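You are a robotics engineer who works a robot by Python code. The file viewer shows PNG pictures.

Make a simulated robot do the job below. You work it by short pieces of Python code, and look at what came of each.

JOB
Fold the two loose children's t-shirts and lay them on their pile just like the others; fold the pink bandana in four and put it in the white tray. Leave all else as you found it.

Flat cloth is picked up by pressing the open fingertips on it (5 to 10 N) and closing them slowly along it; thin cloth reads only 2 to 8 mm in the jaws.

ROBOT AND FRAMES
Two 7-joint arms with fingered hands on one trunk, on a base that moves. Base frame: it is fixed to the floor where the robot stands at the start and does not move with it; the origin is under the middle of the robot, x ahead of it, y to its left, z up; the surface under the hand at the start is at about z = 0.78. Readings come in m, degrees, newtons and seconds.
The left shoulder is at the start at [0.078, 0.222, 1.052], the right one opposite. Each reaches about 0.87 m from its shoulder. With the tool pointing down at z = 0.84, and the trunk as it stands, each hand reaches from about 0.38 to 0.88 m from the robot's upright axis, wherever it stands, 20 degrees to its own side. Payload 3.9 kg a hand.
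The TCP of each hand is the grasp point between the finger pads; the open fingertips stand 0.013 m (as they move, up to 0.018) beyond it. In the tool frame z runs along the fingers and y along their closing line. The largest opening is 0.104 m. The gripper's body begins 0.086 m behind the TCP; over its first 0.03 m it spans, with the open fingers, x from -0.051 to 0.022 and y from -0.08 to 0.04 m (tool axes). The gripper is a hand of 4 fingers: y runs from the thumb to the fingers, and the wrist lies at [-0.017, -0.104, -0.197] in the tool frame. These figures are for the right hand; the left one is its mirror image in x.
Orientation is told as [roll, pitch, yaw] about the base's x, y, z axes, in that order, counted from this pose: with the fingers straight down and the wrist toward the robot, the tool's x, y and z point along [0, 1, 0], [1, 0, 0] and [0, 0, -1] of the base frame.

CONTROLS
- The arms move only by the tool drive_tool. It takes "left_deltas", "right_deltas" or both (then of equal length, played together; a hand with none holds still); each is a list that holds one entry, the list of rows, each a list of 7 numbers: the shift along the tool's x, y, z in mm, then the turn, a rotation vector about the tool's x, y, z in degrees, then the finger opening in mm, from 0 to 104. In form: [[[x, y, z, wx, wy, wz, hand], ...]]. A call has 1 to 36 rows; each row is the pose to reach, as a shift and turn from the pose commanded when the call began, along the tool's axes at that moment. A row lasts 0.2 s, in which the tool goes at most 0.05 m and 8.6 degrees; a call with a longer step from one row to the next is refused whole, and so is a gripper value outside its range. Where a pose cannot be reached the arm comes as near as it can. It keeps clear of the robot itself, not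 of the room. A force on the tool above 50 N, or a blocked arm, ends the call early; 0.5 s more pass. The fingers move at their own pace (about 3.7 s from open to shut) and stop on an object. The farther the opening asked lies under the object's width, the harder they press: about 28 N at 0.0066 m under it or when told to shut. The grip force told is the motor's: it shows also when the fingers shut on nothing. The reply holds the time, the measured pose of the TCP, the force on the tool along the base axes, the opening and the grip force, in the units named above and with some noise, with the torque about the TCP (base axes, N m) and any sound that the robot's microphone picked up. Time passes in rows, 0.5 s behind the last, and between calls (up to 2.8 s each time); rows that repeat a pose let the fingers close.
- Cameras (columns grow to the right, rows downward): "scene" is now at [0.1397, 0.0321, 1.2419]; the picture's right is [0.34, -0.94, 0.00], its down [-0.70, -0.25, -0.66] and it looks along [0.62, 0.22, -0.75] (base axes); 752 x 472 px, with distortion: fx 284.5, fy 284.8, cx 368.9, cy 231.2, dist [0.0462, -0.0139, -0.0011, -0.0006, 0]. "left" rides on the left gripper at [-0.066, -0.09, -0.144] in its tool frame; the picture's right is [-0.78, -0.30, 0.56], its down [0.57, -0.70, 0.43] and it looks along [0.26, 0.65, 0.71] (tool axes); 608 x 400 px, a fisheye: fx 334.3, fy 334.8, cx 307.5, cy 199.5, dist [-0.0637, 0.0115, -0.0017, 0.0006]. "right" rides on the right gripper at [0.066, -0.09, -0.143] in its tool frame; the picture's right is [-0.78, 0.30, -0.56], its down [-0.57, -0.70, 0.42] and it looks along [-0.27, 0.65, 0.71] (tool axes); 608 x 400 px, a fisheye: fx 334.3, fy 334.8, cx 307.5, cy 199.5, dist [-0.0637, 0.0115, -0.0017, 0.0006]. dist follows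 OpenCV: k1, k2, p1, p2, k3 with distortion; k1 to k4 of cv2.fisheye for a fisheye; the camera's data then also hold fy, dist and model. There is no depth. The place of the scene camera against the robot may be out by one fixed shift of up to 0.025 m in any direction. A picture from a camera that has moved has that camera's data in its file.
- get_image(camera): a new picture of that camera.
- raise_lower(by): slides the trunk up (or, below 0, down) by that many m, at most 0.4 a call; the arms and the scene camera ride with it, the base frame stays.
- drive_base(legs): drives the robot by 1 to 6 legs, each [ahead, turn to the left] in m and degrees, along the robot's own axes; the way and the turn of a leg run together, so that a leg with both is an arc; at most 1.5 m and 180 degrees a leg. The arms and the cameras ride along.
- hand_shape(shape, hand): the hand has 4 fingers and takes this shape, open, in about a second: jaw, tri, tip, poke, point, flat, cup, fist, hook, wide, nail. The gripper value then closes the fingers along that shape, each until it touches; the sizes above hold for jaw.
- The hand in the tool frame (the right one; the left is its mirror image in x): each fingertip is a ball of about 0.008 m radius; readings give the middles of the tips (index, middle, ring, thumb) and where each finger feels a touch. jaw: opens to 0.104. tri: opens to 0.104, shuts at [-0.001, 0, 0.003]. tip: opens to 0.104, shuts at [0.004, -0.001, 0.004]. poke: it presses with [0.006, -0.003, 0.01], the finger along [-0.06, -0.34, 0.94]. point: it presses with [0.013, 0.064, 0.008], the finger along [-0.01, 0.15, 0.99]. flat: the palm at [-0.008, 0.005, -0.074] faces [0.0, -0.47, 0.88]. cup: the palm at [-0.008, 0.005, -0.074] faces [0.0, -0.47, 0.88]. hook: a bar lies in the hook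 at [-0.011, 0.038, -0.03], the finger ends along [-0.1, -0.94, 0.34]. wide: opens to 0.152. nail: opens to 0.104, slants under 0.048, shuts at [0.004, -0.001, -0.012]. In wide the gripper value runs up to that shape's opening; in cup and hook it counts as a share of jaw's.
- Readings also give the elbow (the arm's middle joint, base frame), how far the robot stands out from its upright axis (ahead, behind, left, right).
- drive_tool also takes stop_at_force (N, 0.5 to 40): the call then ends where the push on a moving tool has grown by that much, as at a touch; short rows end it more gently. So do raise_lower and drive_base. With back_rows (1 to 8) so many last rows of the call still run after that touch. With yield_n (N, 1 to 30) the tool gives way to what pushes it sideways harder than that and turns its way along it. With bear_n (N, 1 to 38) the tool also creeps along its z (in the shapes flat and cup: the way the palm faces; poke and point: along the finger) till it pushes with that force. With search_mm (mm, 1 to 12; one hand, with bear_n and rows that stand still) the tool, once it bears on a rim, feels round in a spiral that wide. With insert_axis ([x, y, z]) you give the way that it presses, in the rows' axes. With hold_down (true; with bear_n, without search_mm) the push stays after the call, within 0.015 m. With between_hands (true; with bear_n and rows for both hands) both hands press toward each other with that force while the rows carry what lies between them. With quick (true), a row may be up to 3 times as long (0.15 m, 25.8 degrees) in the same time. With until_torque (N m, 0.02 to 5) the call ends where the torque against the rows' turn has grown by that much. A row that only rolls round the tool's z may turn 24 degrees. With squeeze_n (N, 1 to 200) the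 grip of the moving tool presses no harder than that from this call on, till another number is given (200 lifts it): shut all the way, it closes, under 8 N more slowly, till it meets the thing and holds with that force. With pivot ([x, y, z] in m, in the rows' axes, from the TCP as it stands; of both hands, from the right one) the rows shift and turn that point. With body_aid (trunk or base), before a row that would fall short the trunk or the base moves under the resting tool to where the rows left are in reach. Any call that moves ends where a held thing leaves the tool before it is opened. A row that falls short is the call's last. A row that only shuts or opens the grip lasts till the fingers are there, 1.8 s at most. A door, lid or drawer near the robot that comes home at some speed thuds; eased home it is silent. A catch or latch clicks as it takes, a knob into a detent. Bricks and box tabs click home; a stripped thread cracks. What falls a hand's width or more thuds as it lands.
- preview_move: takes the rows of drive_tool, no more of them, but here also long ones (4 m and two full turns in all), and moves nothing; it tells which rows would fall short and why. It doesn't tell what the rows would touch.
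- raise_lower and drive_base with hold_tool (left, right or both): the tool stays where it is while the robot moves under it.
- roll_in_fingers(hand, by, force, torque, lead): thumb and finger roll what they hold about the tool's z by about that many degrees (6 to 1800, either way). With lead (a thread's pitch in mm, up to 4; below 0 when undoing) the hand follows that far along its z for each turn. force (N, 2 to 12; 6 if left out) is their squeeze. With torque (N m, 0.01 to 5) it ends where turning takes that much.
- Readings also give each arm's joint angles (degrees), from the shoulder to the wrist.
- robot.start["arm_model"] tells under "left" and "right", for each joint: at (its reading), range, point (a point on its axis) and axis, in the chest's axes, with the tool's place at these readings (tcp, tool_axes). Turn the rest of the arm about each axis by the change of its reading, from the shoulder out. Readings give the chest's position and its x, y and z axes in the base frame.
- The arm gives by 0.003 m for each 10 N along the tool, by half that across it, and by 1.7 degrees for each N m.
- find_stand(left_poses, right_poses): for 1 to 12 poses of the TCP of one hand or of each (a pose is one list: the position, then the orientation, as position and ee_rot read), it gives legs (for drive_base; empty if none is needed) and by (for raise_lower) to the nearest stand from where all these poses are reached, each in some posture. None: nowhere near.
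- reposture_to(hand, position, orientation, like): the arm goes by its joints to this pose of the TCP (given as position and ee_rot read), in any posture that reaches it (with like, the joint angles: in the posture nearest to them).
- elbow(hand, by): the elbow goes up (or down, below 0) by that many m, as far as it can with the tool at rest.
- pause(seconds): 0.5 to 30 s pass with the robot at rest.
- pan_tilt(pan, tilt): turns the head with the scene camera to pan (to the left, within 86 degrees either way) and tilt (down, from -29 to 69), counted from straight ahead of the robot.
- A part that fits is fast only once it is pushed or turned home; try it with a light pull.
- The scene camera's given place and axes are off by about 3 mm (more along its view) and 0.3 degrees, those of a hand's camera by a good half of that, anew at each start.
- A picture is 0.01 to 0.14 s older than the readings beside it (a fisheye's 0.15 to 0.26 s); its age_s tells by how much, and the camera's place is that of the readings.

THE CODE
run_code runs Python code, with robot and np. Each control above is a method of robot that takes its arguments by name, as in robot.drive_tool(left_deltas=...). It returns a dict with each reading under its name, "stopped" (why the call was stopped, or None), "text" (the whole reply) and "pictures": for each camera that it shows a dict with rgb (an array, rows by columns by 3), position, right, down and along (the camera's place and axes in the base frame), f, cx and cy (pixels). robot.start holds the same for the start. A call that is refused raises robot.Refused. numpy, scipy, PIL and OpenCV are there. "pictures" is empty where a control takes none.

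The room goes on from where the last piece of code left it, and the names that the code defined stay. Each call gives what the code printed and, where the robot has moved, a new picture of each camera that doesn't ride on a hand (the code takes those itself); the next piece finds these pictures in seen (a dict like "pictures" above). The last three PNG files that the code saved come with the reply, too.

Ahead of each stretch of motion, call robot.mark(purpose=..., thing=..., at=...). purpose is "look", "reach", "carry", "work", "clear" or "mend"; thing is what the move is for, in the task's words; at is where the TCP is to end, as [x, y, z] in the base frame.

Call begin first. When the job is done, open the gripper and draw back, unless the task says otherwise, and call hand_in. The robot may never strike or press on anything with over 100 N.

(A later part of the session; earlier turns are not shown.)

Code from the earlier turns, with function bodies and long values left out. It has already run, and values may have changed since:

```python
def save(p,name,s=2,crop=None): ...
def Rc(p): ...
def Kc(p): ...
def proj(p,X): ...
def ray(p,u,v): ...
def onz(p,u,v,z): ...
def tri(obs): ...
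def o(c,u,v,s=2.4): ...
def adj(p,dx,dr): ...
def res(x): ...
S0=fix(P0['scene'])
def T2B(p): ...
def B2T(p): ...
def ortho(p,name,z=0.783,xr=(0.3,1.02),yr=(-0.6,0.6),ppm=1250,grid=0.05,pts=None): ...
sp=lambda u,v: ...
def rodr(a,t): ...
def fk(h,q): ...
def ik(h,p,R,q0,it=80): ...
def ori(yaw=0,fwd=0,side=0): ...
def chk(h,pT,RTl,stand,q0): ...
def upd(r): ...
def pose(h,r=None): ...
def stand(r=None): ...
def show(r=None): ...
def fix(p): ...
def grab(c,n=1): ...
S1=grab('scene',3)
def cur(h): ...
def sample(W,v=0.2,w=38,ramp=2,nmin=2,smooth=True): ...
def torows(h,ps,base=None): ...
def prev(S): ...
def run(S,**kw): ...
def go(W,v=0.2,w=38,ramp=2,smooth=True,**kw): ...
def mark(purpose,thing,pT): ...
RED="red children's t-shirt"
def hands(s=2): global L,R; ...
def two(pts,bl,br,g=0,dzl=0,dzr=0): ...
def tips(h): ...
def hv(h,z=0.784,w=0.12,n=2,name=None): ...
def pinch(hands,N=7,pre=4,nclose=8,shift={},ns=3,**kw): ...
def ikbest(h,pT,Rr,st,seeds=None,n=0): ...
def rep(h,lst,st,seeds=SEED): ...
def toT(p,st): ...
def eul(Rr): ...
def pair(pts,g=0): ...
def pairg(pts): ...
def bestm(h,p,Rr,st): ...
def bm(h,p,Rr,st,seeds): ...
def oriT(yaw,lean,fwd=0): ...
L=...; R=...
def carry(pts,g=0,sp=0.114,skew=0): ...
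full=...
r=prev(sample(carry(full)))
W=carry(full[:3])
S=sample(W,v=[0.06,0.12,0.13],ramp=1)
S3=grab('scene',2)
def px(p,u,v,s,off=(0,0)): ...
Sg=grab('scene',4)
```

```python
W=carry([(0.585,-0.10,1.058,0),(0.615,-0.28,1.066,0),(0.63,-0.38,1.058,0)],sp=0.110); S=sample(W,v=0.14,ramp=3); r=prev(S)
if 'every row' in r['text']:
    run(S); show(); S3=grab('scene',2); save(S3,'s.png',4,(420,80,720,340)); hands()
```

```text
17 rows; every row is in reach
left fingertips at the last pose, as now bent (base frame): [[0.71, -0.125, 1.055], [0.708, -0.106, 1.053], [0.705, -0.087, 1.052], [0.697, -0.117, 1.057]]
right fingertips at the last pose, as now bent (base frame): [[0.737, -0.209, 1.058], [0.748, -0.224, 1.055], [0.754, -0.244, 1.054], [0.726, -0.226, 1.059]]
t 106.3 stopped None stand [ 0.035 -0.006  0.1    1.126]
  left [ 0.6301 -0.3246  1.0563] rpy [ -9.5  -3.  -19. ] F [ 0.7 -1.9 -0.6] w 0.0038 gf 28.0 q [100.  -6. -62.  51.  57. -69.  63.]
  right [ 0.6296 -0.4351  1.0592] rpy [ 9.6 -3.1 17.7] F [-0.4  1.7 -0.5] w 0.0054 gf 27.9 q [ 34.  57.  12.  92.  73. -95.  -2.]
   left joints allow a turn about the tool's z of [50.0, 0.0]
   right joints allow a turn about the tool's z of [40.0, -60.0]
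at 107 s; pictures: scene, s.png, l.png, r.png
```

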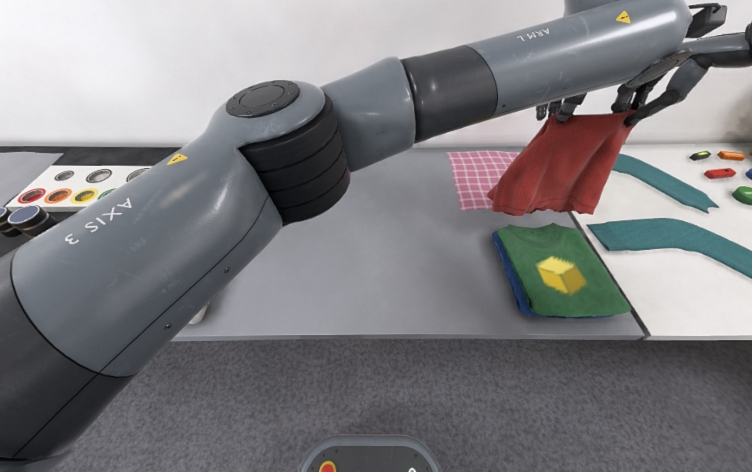

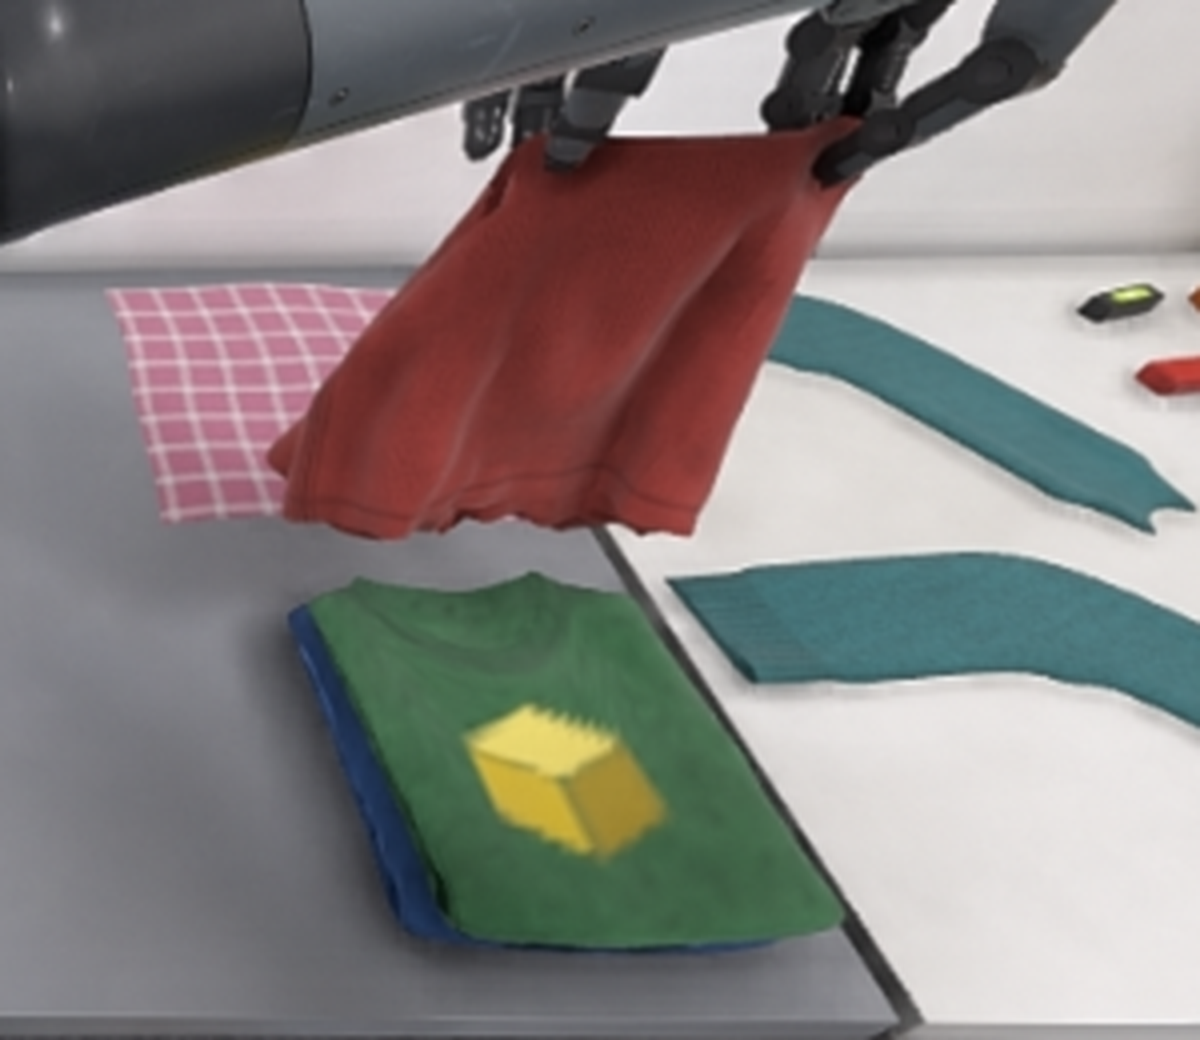

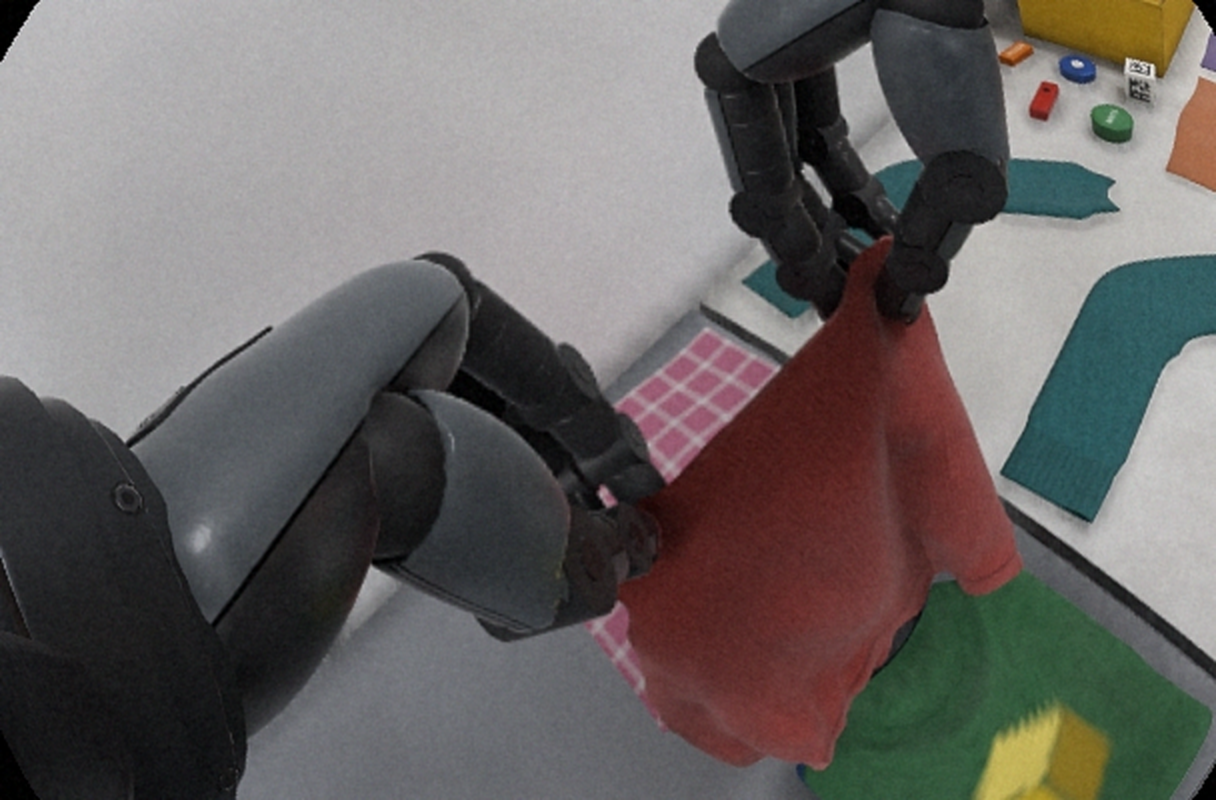

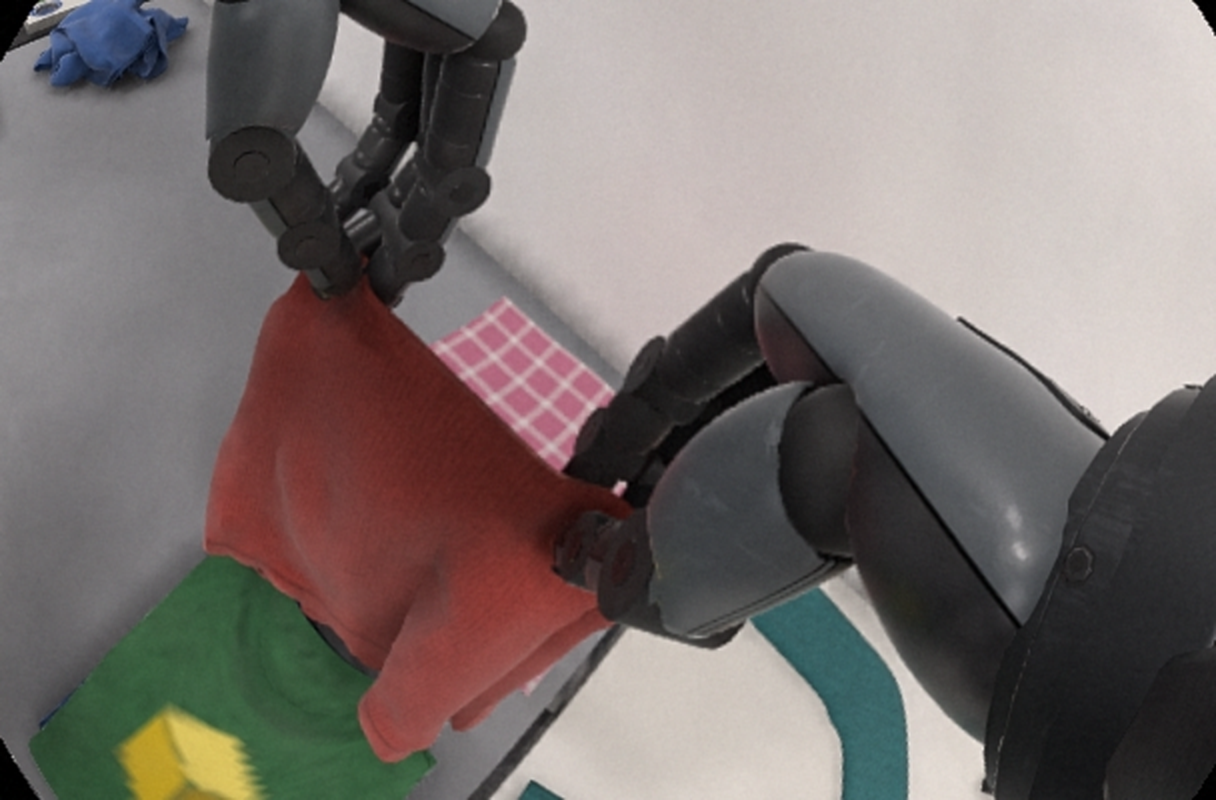

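```python
for n,obs in dict(hemR=[px(S3,693,533,4,(420,80)),px(L,1020,570,2),px(R,388,760,2)],hemL=[px(S3,400,538,4,(420,80)),px(L,825,768,2),px(R,210,552,2)],hemL2=[px(S3,285,515,4,(420,80)),px(L,745,765,2)],sh=[px(S3,268,460,4,(420,80)),px(L,660,725,2)],mid=[px(S3,600,472,4,(420,80)),px(L,930,575,2),px(R,385,660,2)]).items():
    X,e=tri(obs); print(n,B2T(X),e)
```

```text
hemR [ 0.5644 -0.4397  0.893 ] [0.0012, 0.0025, 0.0018]
hemL [ 0.5715 -0.3083  0.8831] [0.0003, 0.0011, 0.0012]
hemL2 [ 0.609  -0.2737  0.8572] [0.0044, 0.0044]
sh [ 0.6466 -0.2628  0.8722] [0.0054, 0.0054]
mid [ 0.5986 -0.4071  0.9015] [0.0007, 0.0021, 0.0018]
at 107 s; pictures: none, as the robot has not moved
```

```python
W=carry([(0.64,-0.383,1.01,3),(0.628,-0.384,0.984,5),(0.58,-0.384,0.972,7),(0.53,-0.384,0.945,8)],sp=0.110); S=sample(W,v=0.09,ramp=1); r=prev(S)
if 'every row' in r['text']:
    run(S); show(); S3=grab('scene',2); save(S3,'s.png',4,(420,80,720,340)); hands()
```

```text
11 rows; every row is in reach
left fingertips at the last pose, as now bent (base frame): [[0.617, -0.16, 0.942], [0.615, -0.141, 0.941], [0.611, -0.122, 0.941], [0.603, -0.153, 0.943]]
right fingertips at the last pose, as now bent (base frame): [[0.643, -0.243, 0.947], [0.655, -0.259, 0.945], [0.659, -0.279, 0.944], [0.633, -0.26, 0.945]]
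t 110.8 stopped None stand [ 0.035 -0.006  0.1    1.124]
  left [ 0.5308 -0.3293  0.9435] rpy [ -7.1 -11.  -17.5] F [ 0.6 -1.4 -0.6] w 0.0035 gf 27.9 q [100.   3. -89.  83.  46. -66. 102.]
  right [ 0.5302 -0.4398  0.9479] rpy [  7.1 -10.5  16.6] F [-0.4  1.3 -0.4] w 0.0016 gf 27.7 q [ -1.  44.  31. 119.  70. -85.  -8.]
   left joints allow a turn about the tool's z of [60.0, -20.0]
   right joints allow a turn about the tool's z of [40.0, -170.0]
at 111 s; pictures: scene, s.png, l.png, r.png
```

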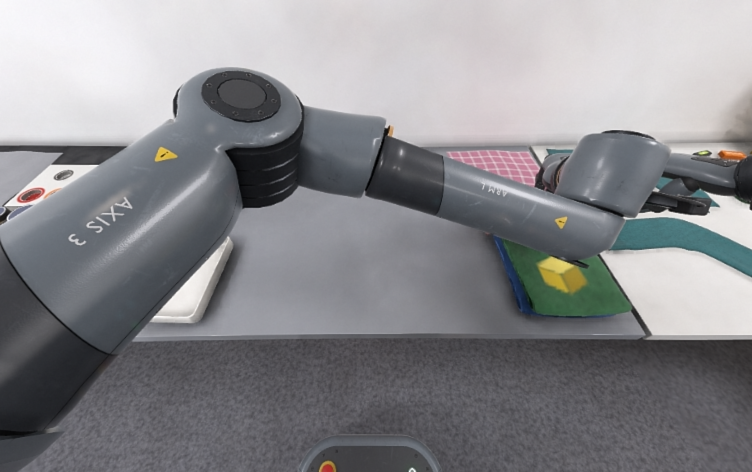

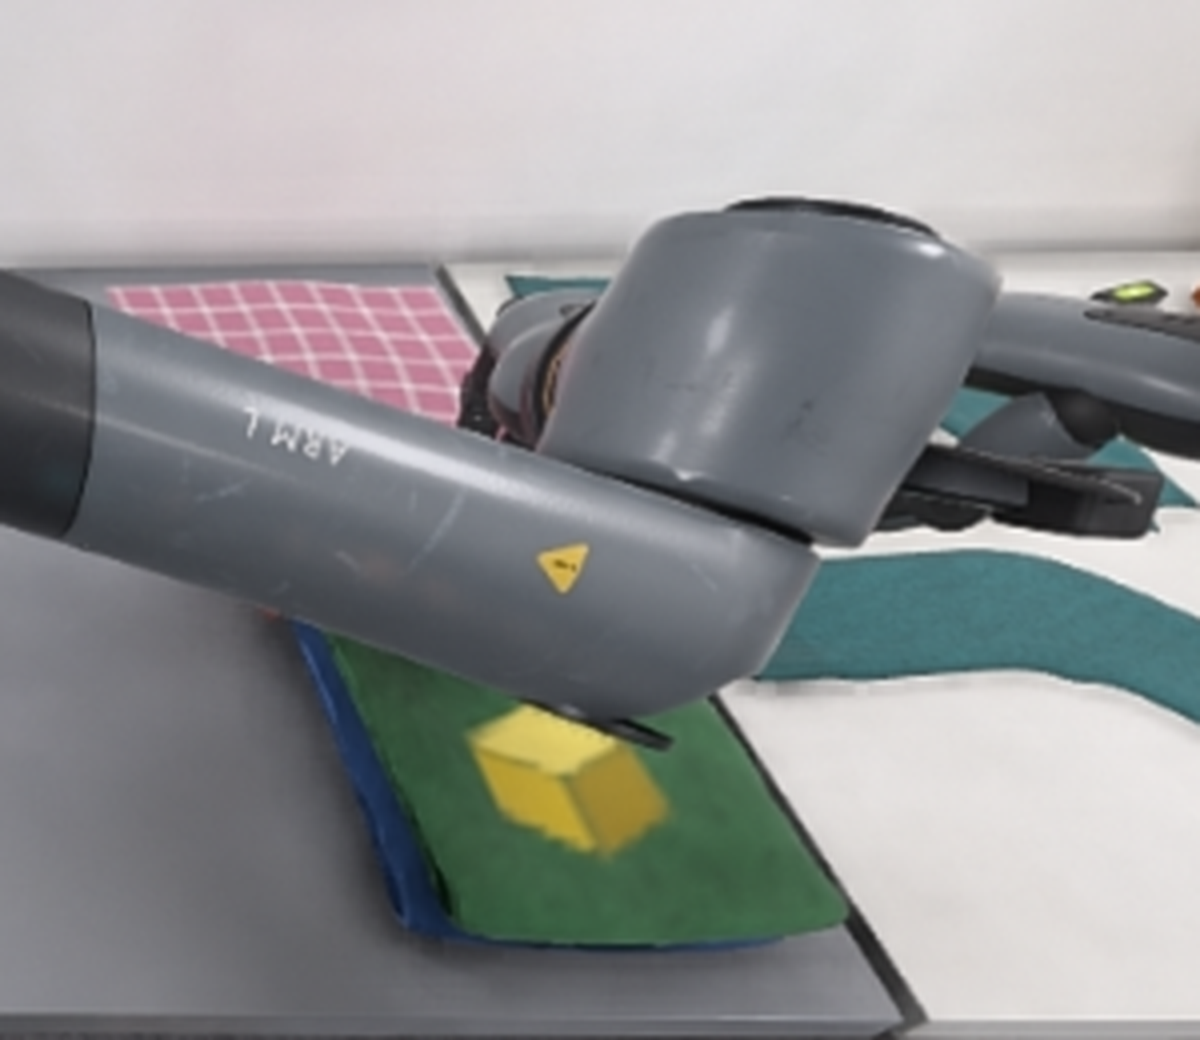

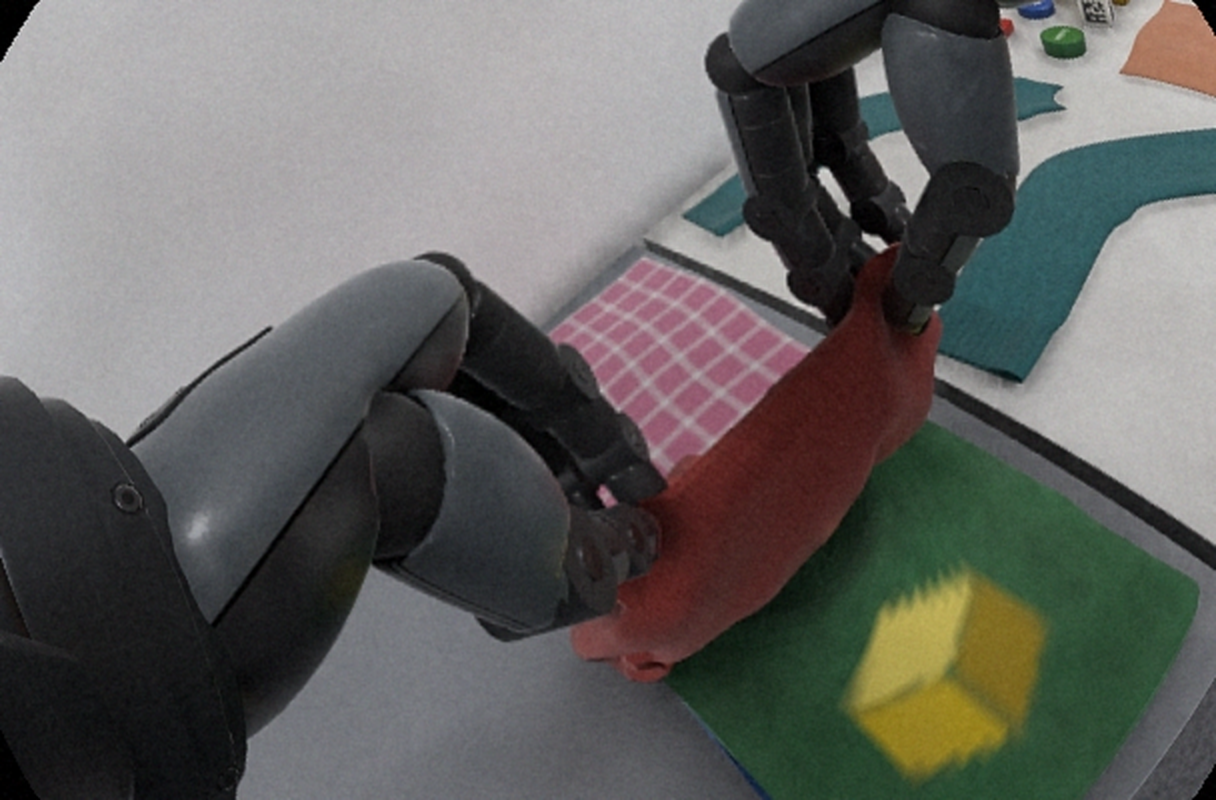

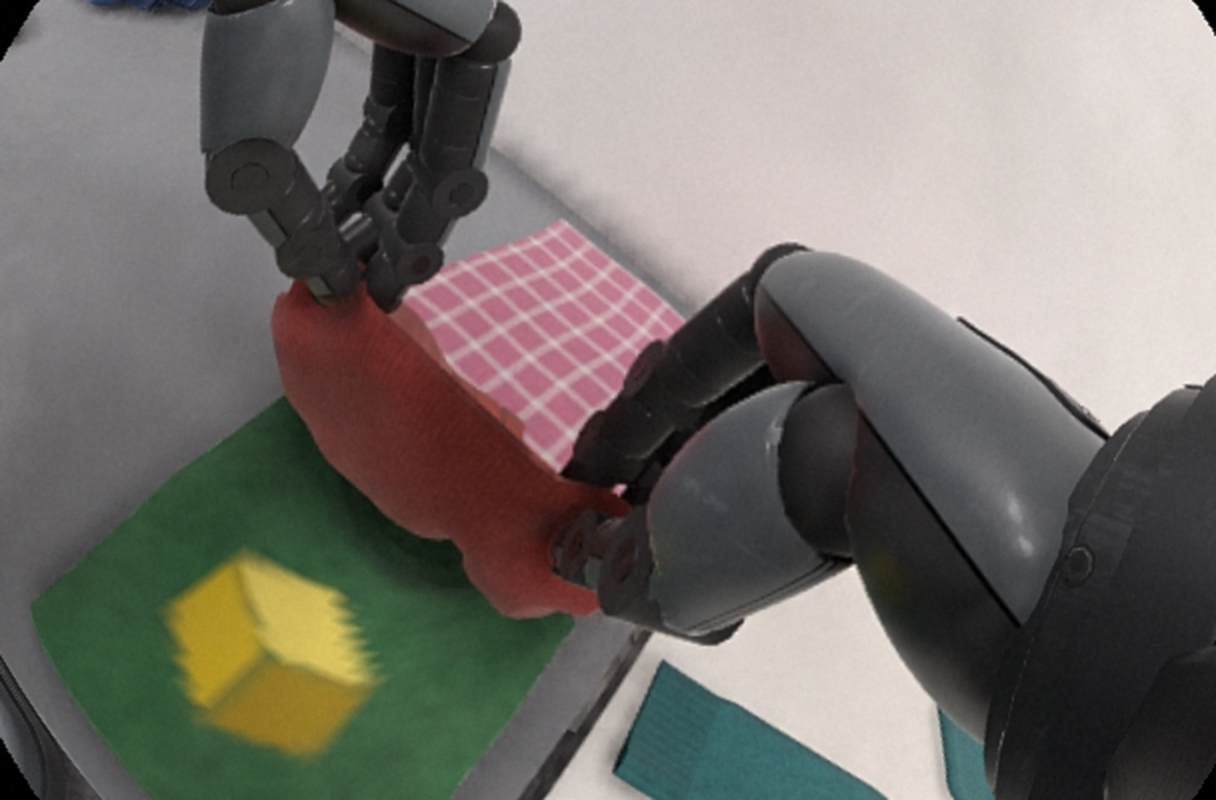

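```python
for f in [10,5,0]:
    W=carry([(0.47,-0.387,0.895,(8+f)/2),(0.425,-0.389,0.856,f),(0.403,-0.389,0.838,f)],sp=0.110); S=sample(W,v=0.08,ramp=1); r=prev(S)
    if 'every row' in r['text']:
        run(S); show(); S3=grab('scene',2); save(S3,'s.png',4,(420,120,720,380)); hands(); break
```

```text
12 rows; every row is in reach
left fingertips at the last pose, as now bent (base frame): [[0.496, -0.204, 0.835], [0.494, -0.185, 0.834], [0.49, -0.165, 0.834], [0.483, -0.196, 0.836]]
right fingertips at the last pose, as now bent (base frame): [[0.524, -0.286, 0.839], [0.535, -0.302, 0.837], [0.539, -0.322, 0.836], [0.513, -0.302, 0.837]]
t 114.2 stopped None stand [ 0.034 -0.005  0.2    1.125]
  left [ 0.4023 -0.3335  0.8367] rpy [ -6.2 -12.5 -17.2] F [ 1.3 -1.4  1.3] w 0.0038 gf 28.4 q [  96.   -8. -100.   92.   35.  -76.  123.]
  right [ 0.4046 -0.4431  0.8452] rpy [  6.3 -13.1  16.5] F [ 3.1  0.7 11.2] w 0.0019 gf 28.1 q [-26.  24.  40. 132.  72. -78. -27.]
   left joints allow a turn about the tool's z of [100.0, 0.0]
   right joints allow a turn about the tool's z of [30.0, -180.0]
at 115 s; pictures: scene, s.png, l.png, r.png
```

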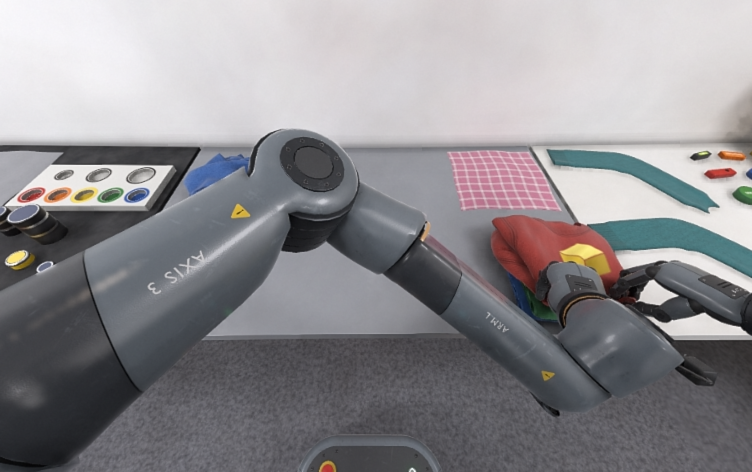

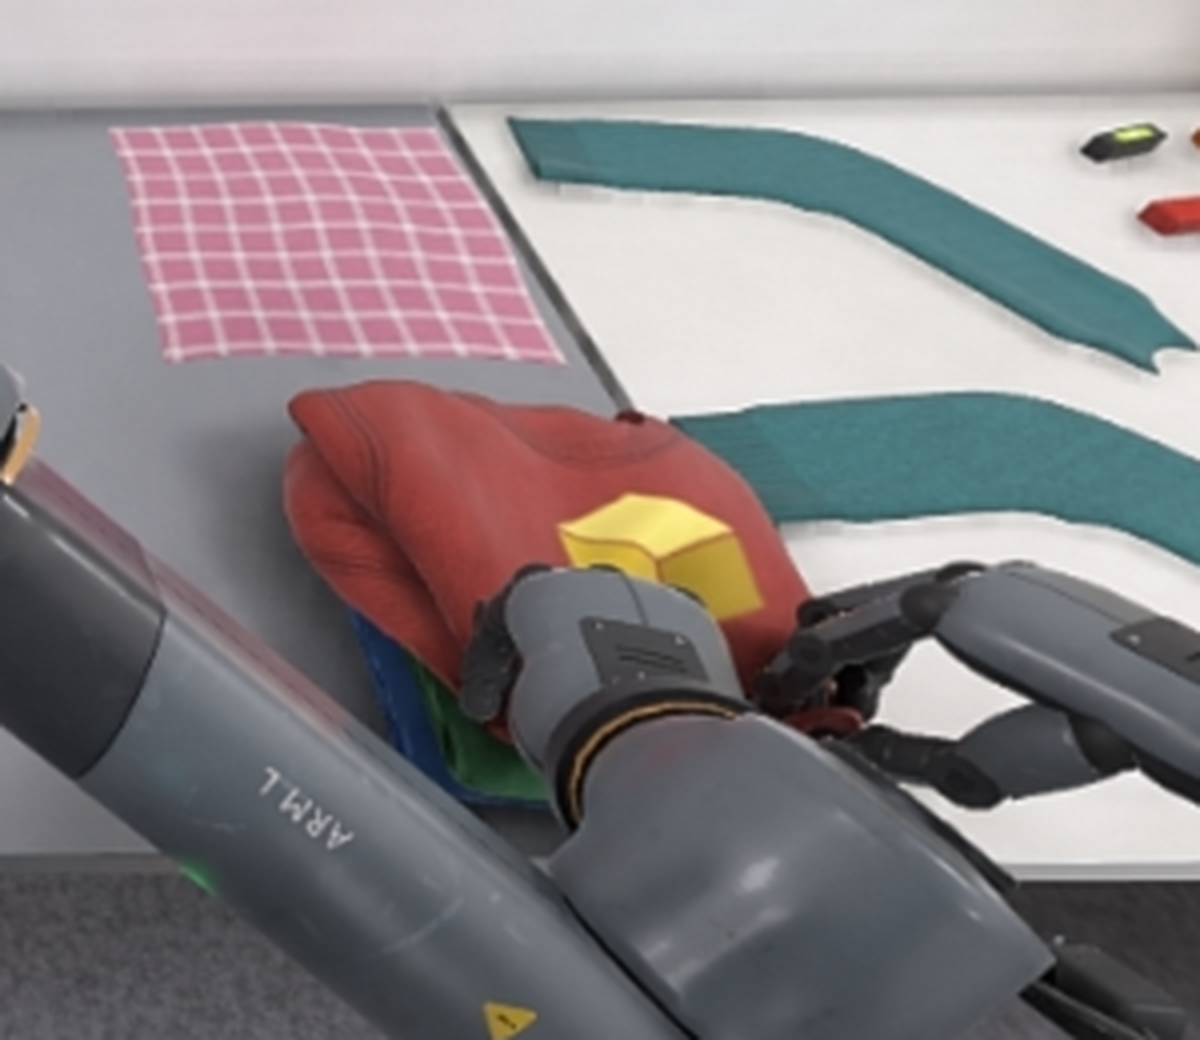

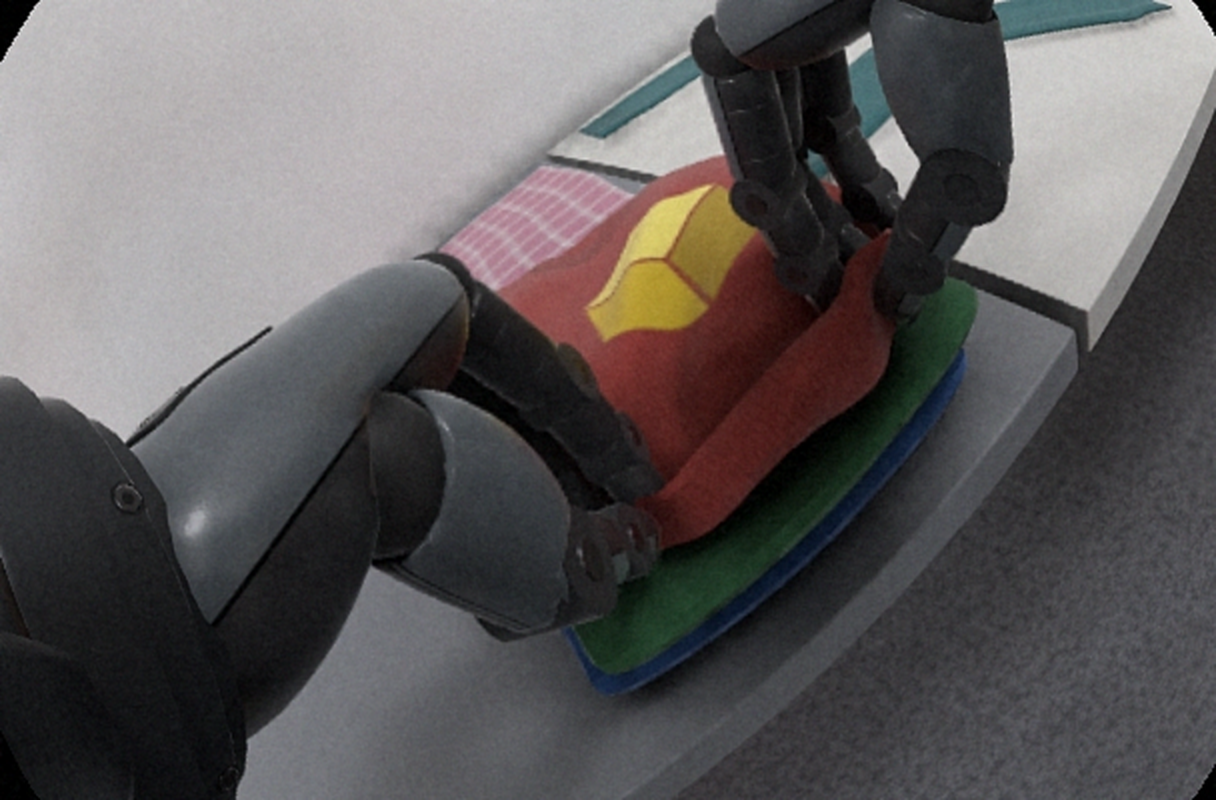

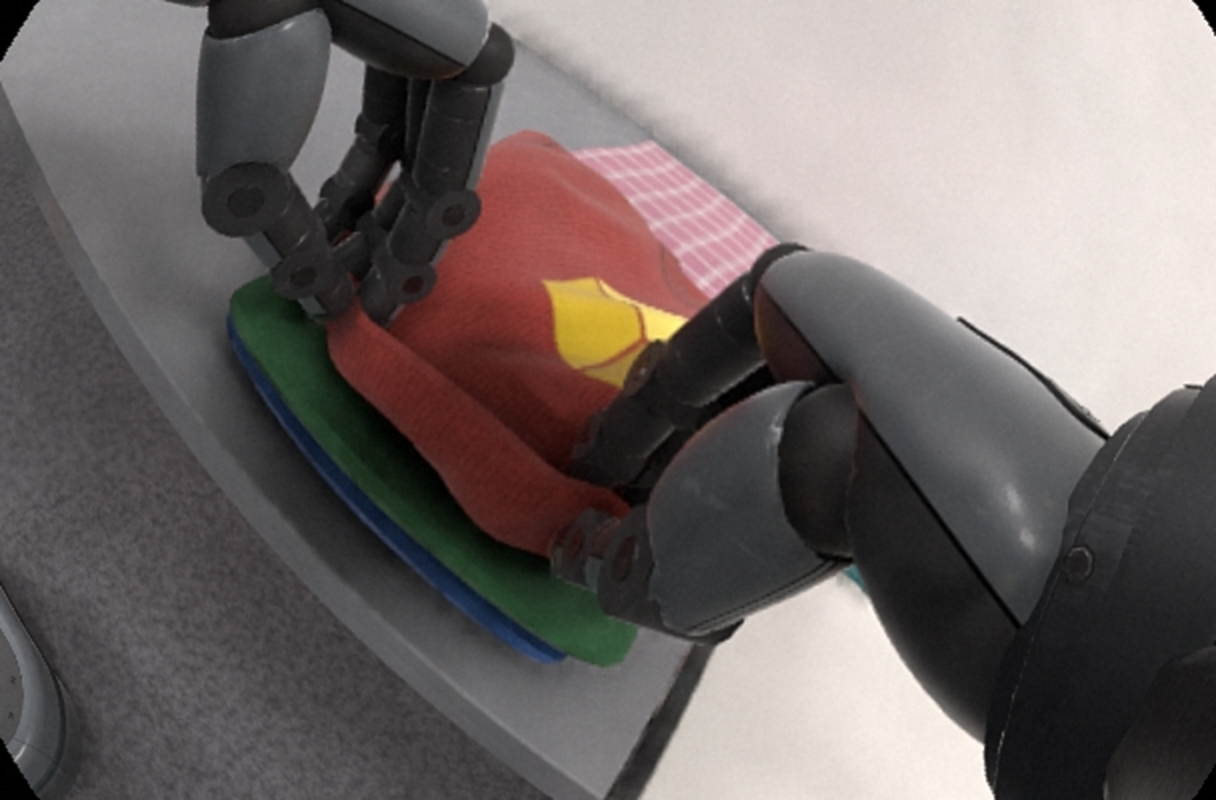

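```python
W=carry([(0.398,-0.389,0.846,10),(0.392,-0.389,0.875,8)],sp=0.110,g=24)
W['left']+= [((0.44,-0.25,0.95),ori(-40,0,-5),40),((0.52,-0.13,0.97),ori(-70,0,0),40)]
W['right']+=[((0.42,-0.47,0.93),ori(30,0,5),40),((0.47,-0.53,0.97),ori(50,0,0),40)]
S=sample(W,v=[0.05,0.08,0.18,0.18],ramp=1); r=prev(S)
if 'every row' in r['text']:
    mark('clear',RED,W['left'][-1][0]); run(S); show(); S3=grab('scene',4); save(S3,'s.png',6,(460,180,680,340)); hands()
```

```text
15 rows; every row is in reach
left fingertips at the last pose, as now bent (base frame): [[0.536, 0.021, 0.965], [0.55, 0.034, 0.966], [0.562, 0.049, 0.969], [0.534, 0.035, 0.969]]
right fingertips at the last pose, as now bent (base frame): [[0.606, -0.349, 0.96], [0.624, -0.356, 0.959], [0.638, -0.371, 0.962], [0.606, -0.368, 0.962]]
t 122.9 stopped None stand [ 0.034 -0.006  0.1    1.125]
  left [ 0.5206 -0.131   0.969 ] rpy [  0.1  -0.1 -70.3] F [ 0.2 -0.1 -0.4] w 0.0384 gf 0.0 q [100.  46. -88. 114.  88. -40.  24.]
  right [ 0.47   -0.5316  0.9637] rpy [ 0.8  0.3 50.2] F [-0.6 -0.3 -0.2] w 0.039 gf 0.0 q [  -1.   64.   34.   98.   96. -101.  -47.]
   left joints allow a turn about the tool's z of [130.0, -160.0]
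   right joints allow a turn about the tool's z of [170.0, -70.0]
at 123 s; pictures: scene, s.png, l.png, r.png
```

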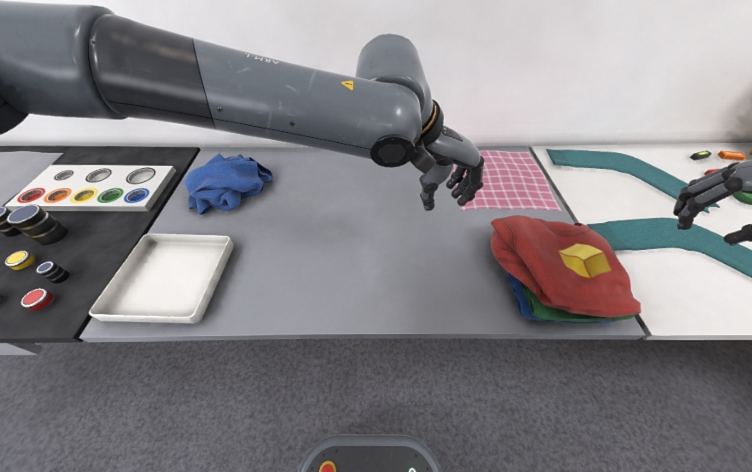

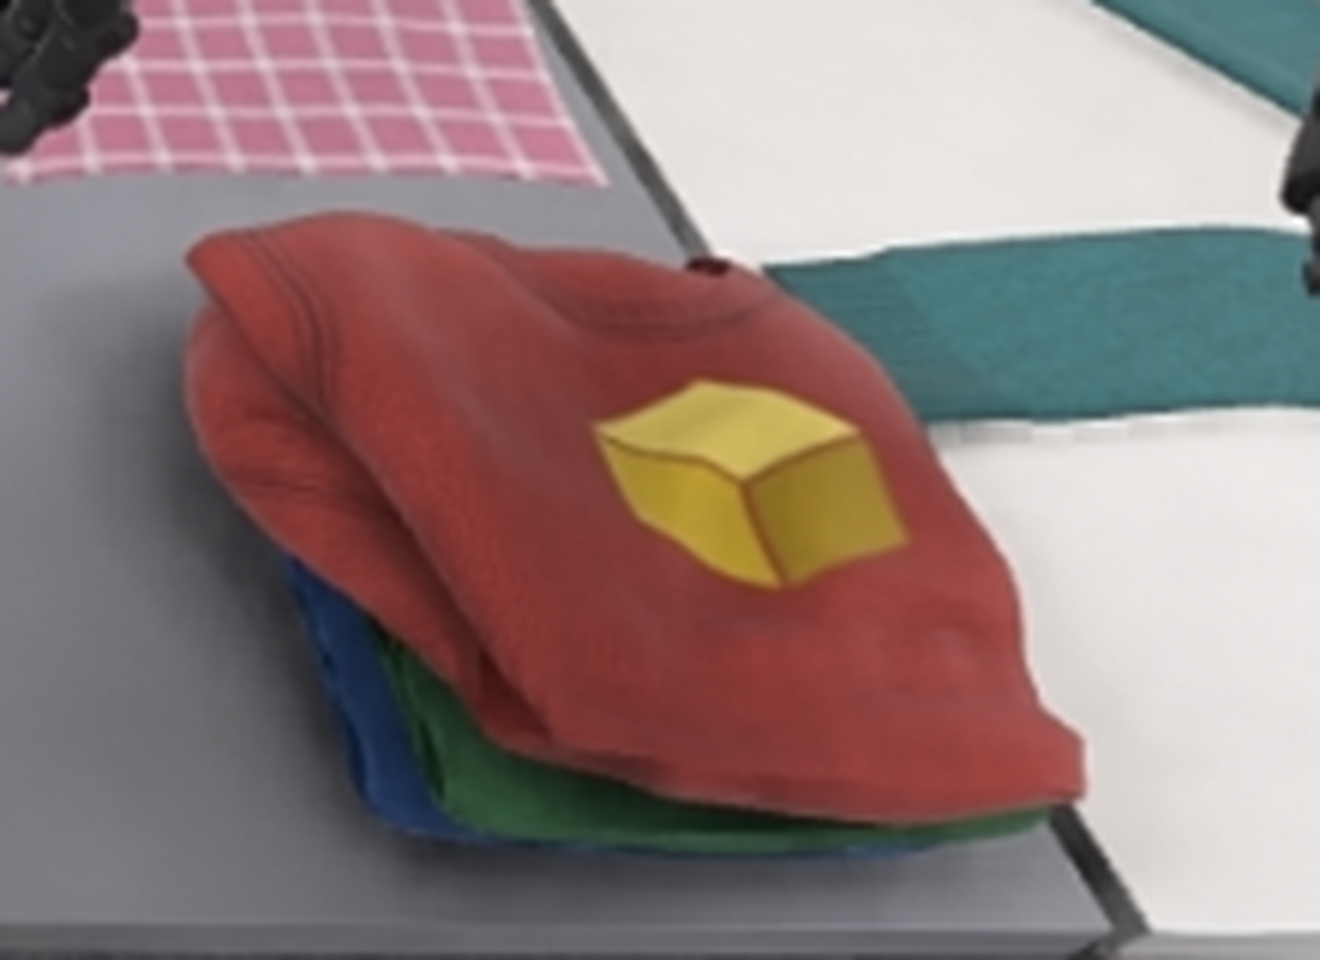

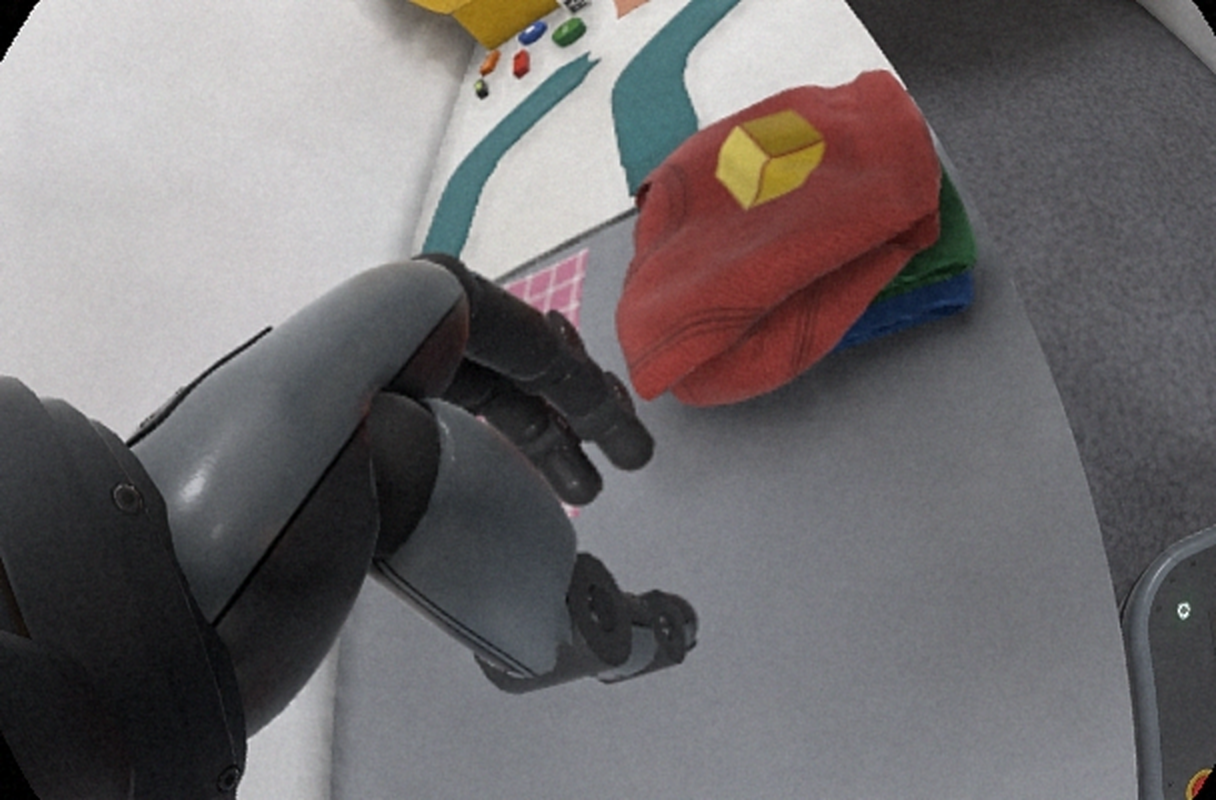

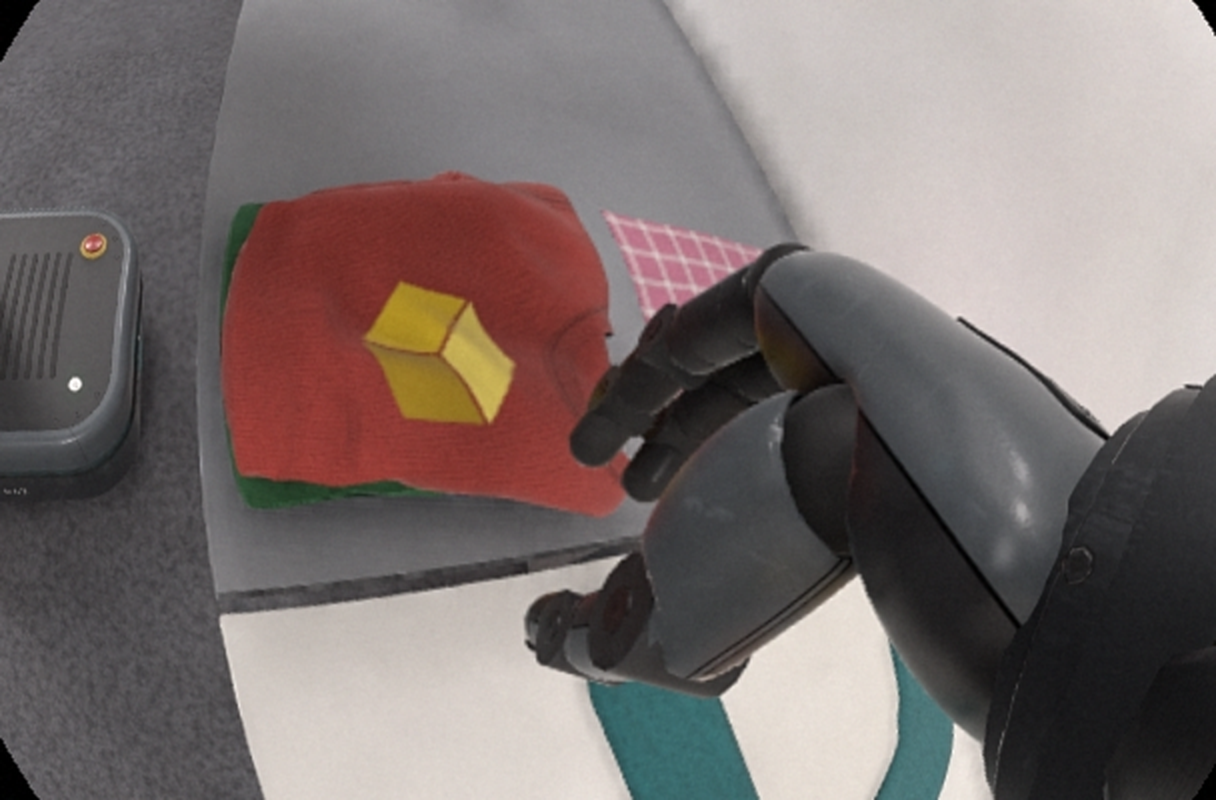

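```python
sp=lambda u,v: px(S3,u,v,6,(460,180))
for n,obs in dict(shL=[sp(188,255),px(L,643,400,2)],cubeC=[sp(745,483),px(L,770,157,2),px(R,440,353,2)],cubeBot=[sp(785,587),px(L,825,152,2),px(R,365,343,2)],cubeTop=[sp(700,381),px(L,716,165,2),px(R,515,367,2)],
   nearR=[sp(1085,745),px(L,880,72,2),px(R,240,473,2)],nearL=[sp(500,740),px(L,938,240,2),px(R,262,205,2)],seam=[sp(335,400),px(L,755,315,2)],bulgeseam=[sp(245,487),px(L,808,368,2),px(R,452,173,2)],
   neck=[sp(650,340),px(L,685,205,2),px(R,552,355,2)],greenNL=[sp(450,805),px(L,975,262,2),px(R,240,206,2)]).items():
    X,e=tri(obs); print(n,B2T(X),e)
ortho(R,'o2.png',z=0.84,xr=(0.33,0.7),yr=(-0.55,-0.2),ppm=2500); ortho(L,'o3.png',z=0.84,xr=(0.33,0.7),yr=(-0.55,-0.2),ppm=2500)
L=grab('left',4); save(L,'l.png',6,(290,20,500,220))
```

```text
shL [ 0.6042 -0.2794  0.8185] [0.0025, 0.0025]
cubeC [ 0.4864 -0.4099  0.8433] [0.0039, 0.0042, 0.002]
cubeBot [ 0.4504 -0.403   0.8388] [0.0073, 0.007, 0.0017]
cubeTop [ 0.5247 -0.4174  0.8459] [0.0008, 0.0031, 0.0024]
nearR [ 0.3912 -0.4619  0.8382] [0.0096, 0.0066, 0.0059]
nearL [ 0.404  -0.3091  0.8277] [0.005, 0.0054, 0.0038]
seam [ 0.5202 -0.2968  0.8377] [0.0047, 0.0047]
bulgeseam [ 0.5082 -0.2674  0.8212] [0.0087, 0.0114, 0.017]
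neck [ 0.5519 -0.4088  0.8385] [0.007, 0.0061, 0.0044]
greenNL [ 0.3902 -0.297   0.813 ] [0.0043, 0.004, 0.0017]
at 123 s; pictures: o2.png, o3.png, l.png
```

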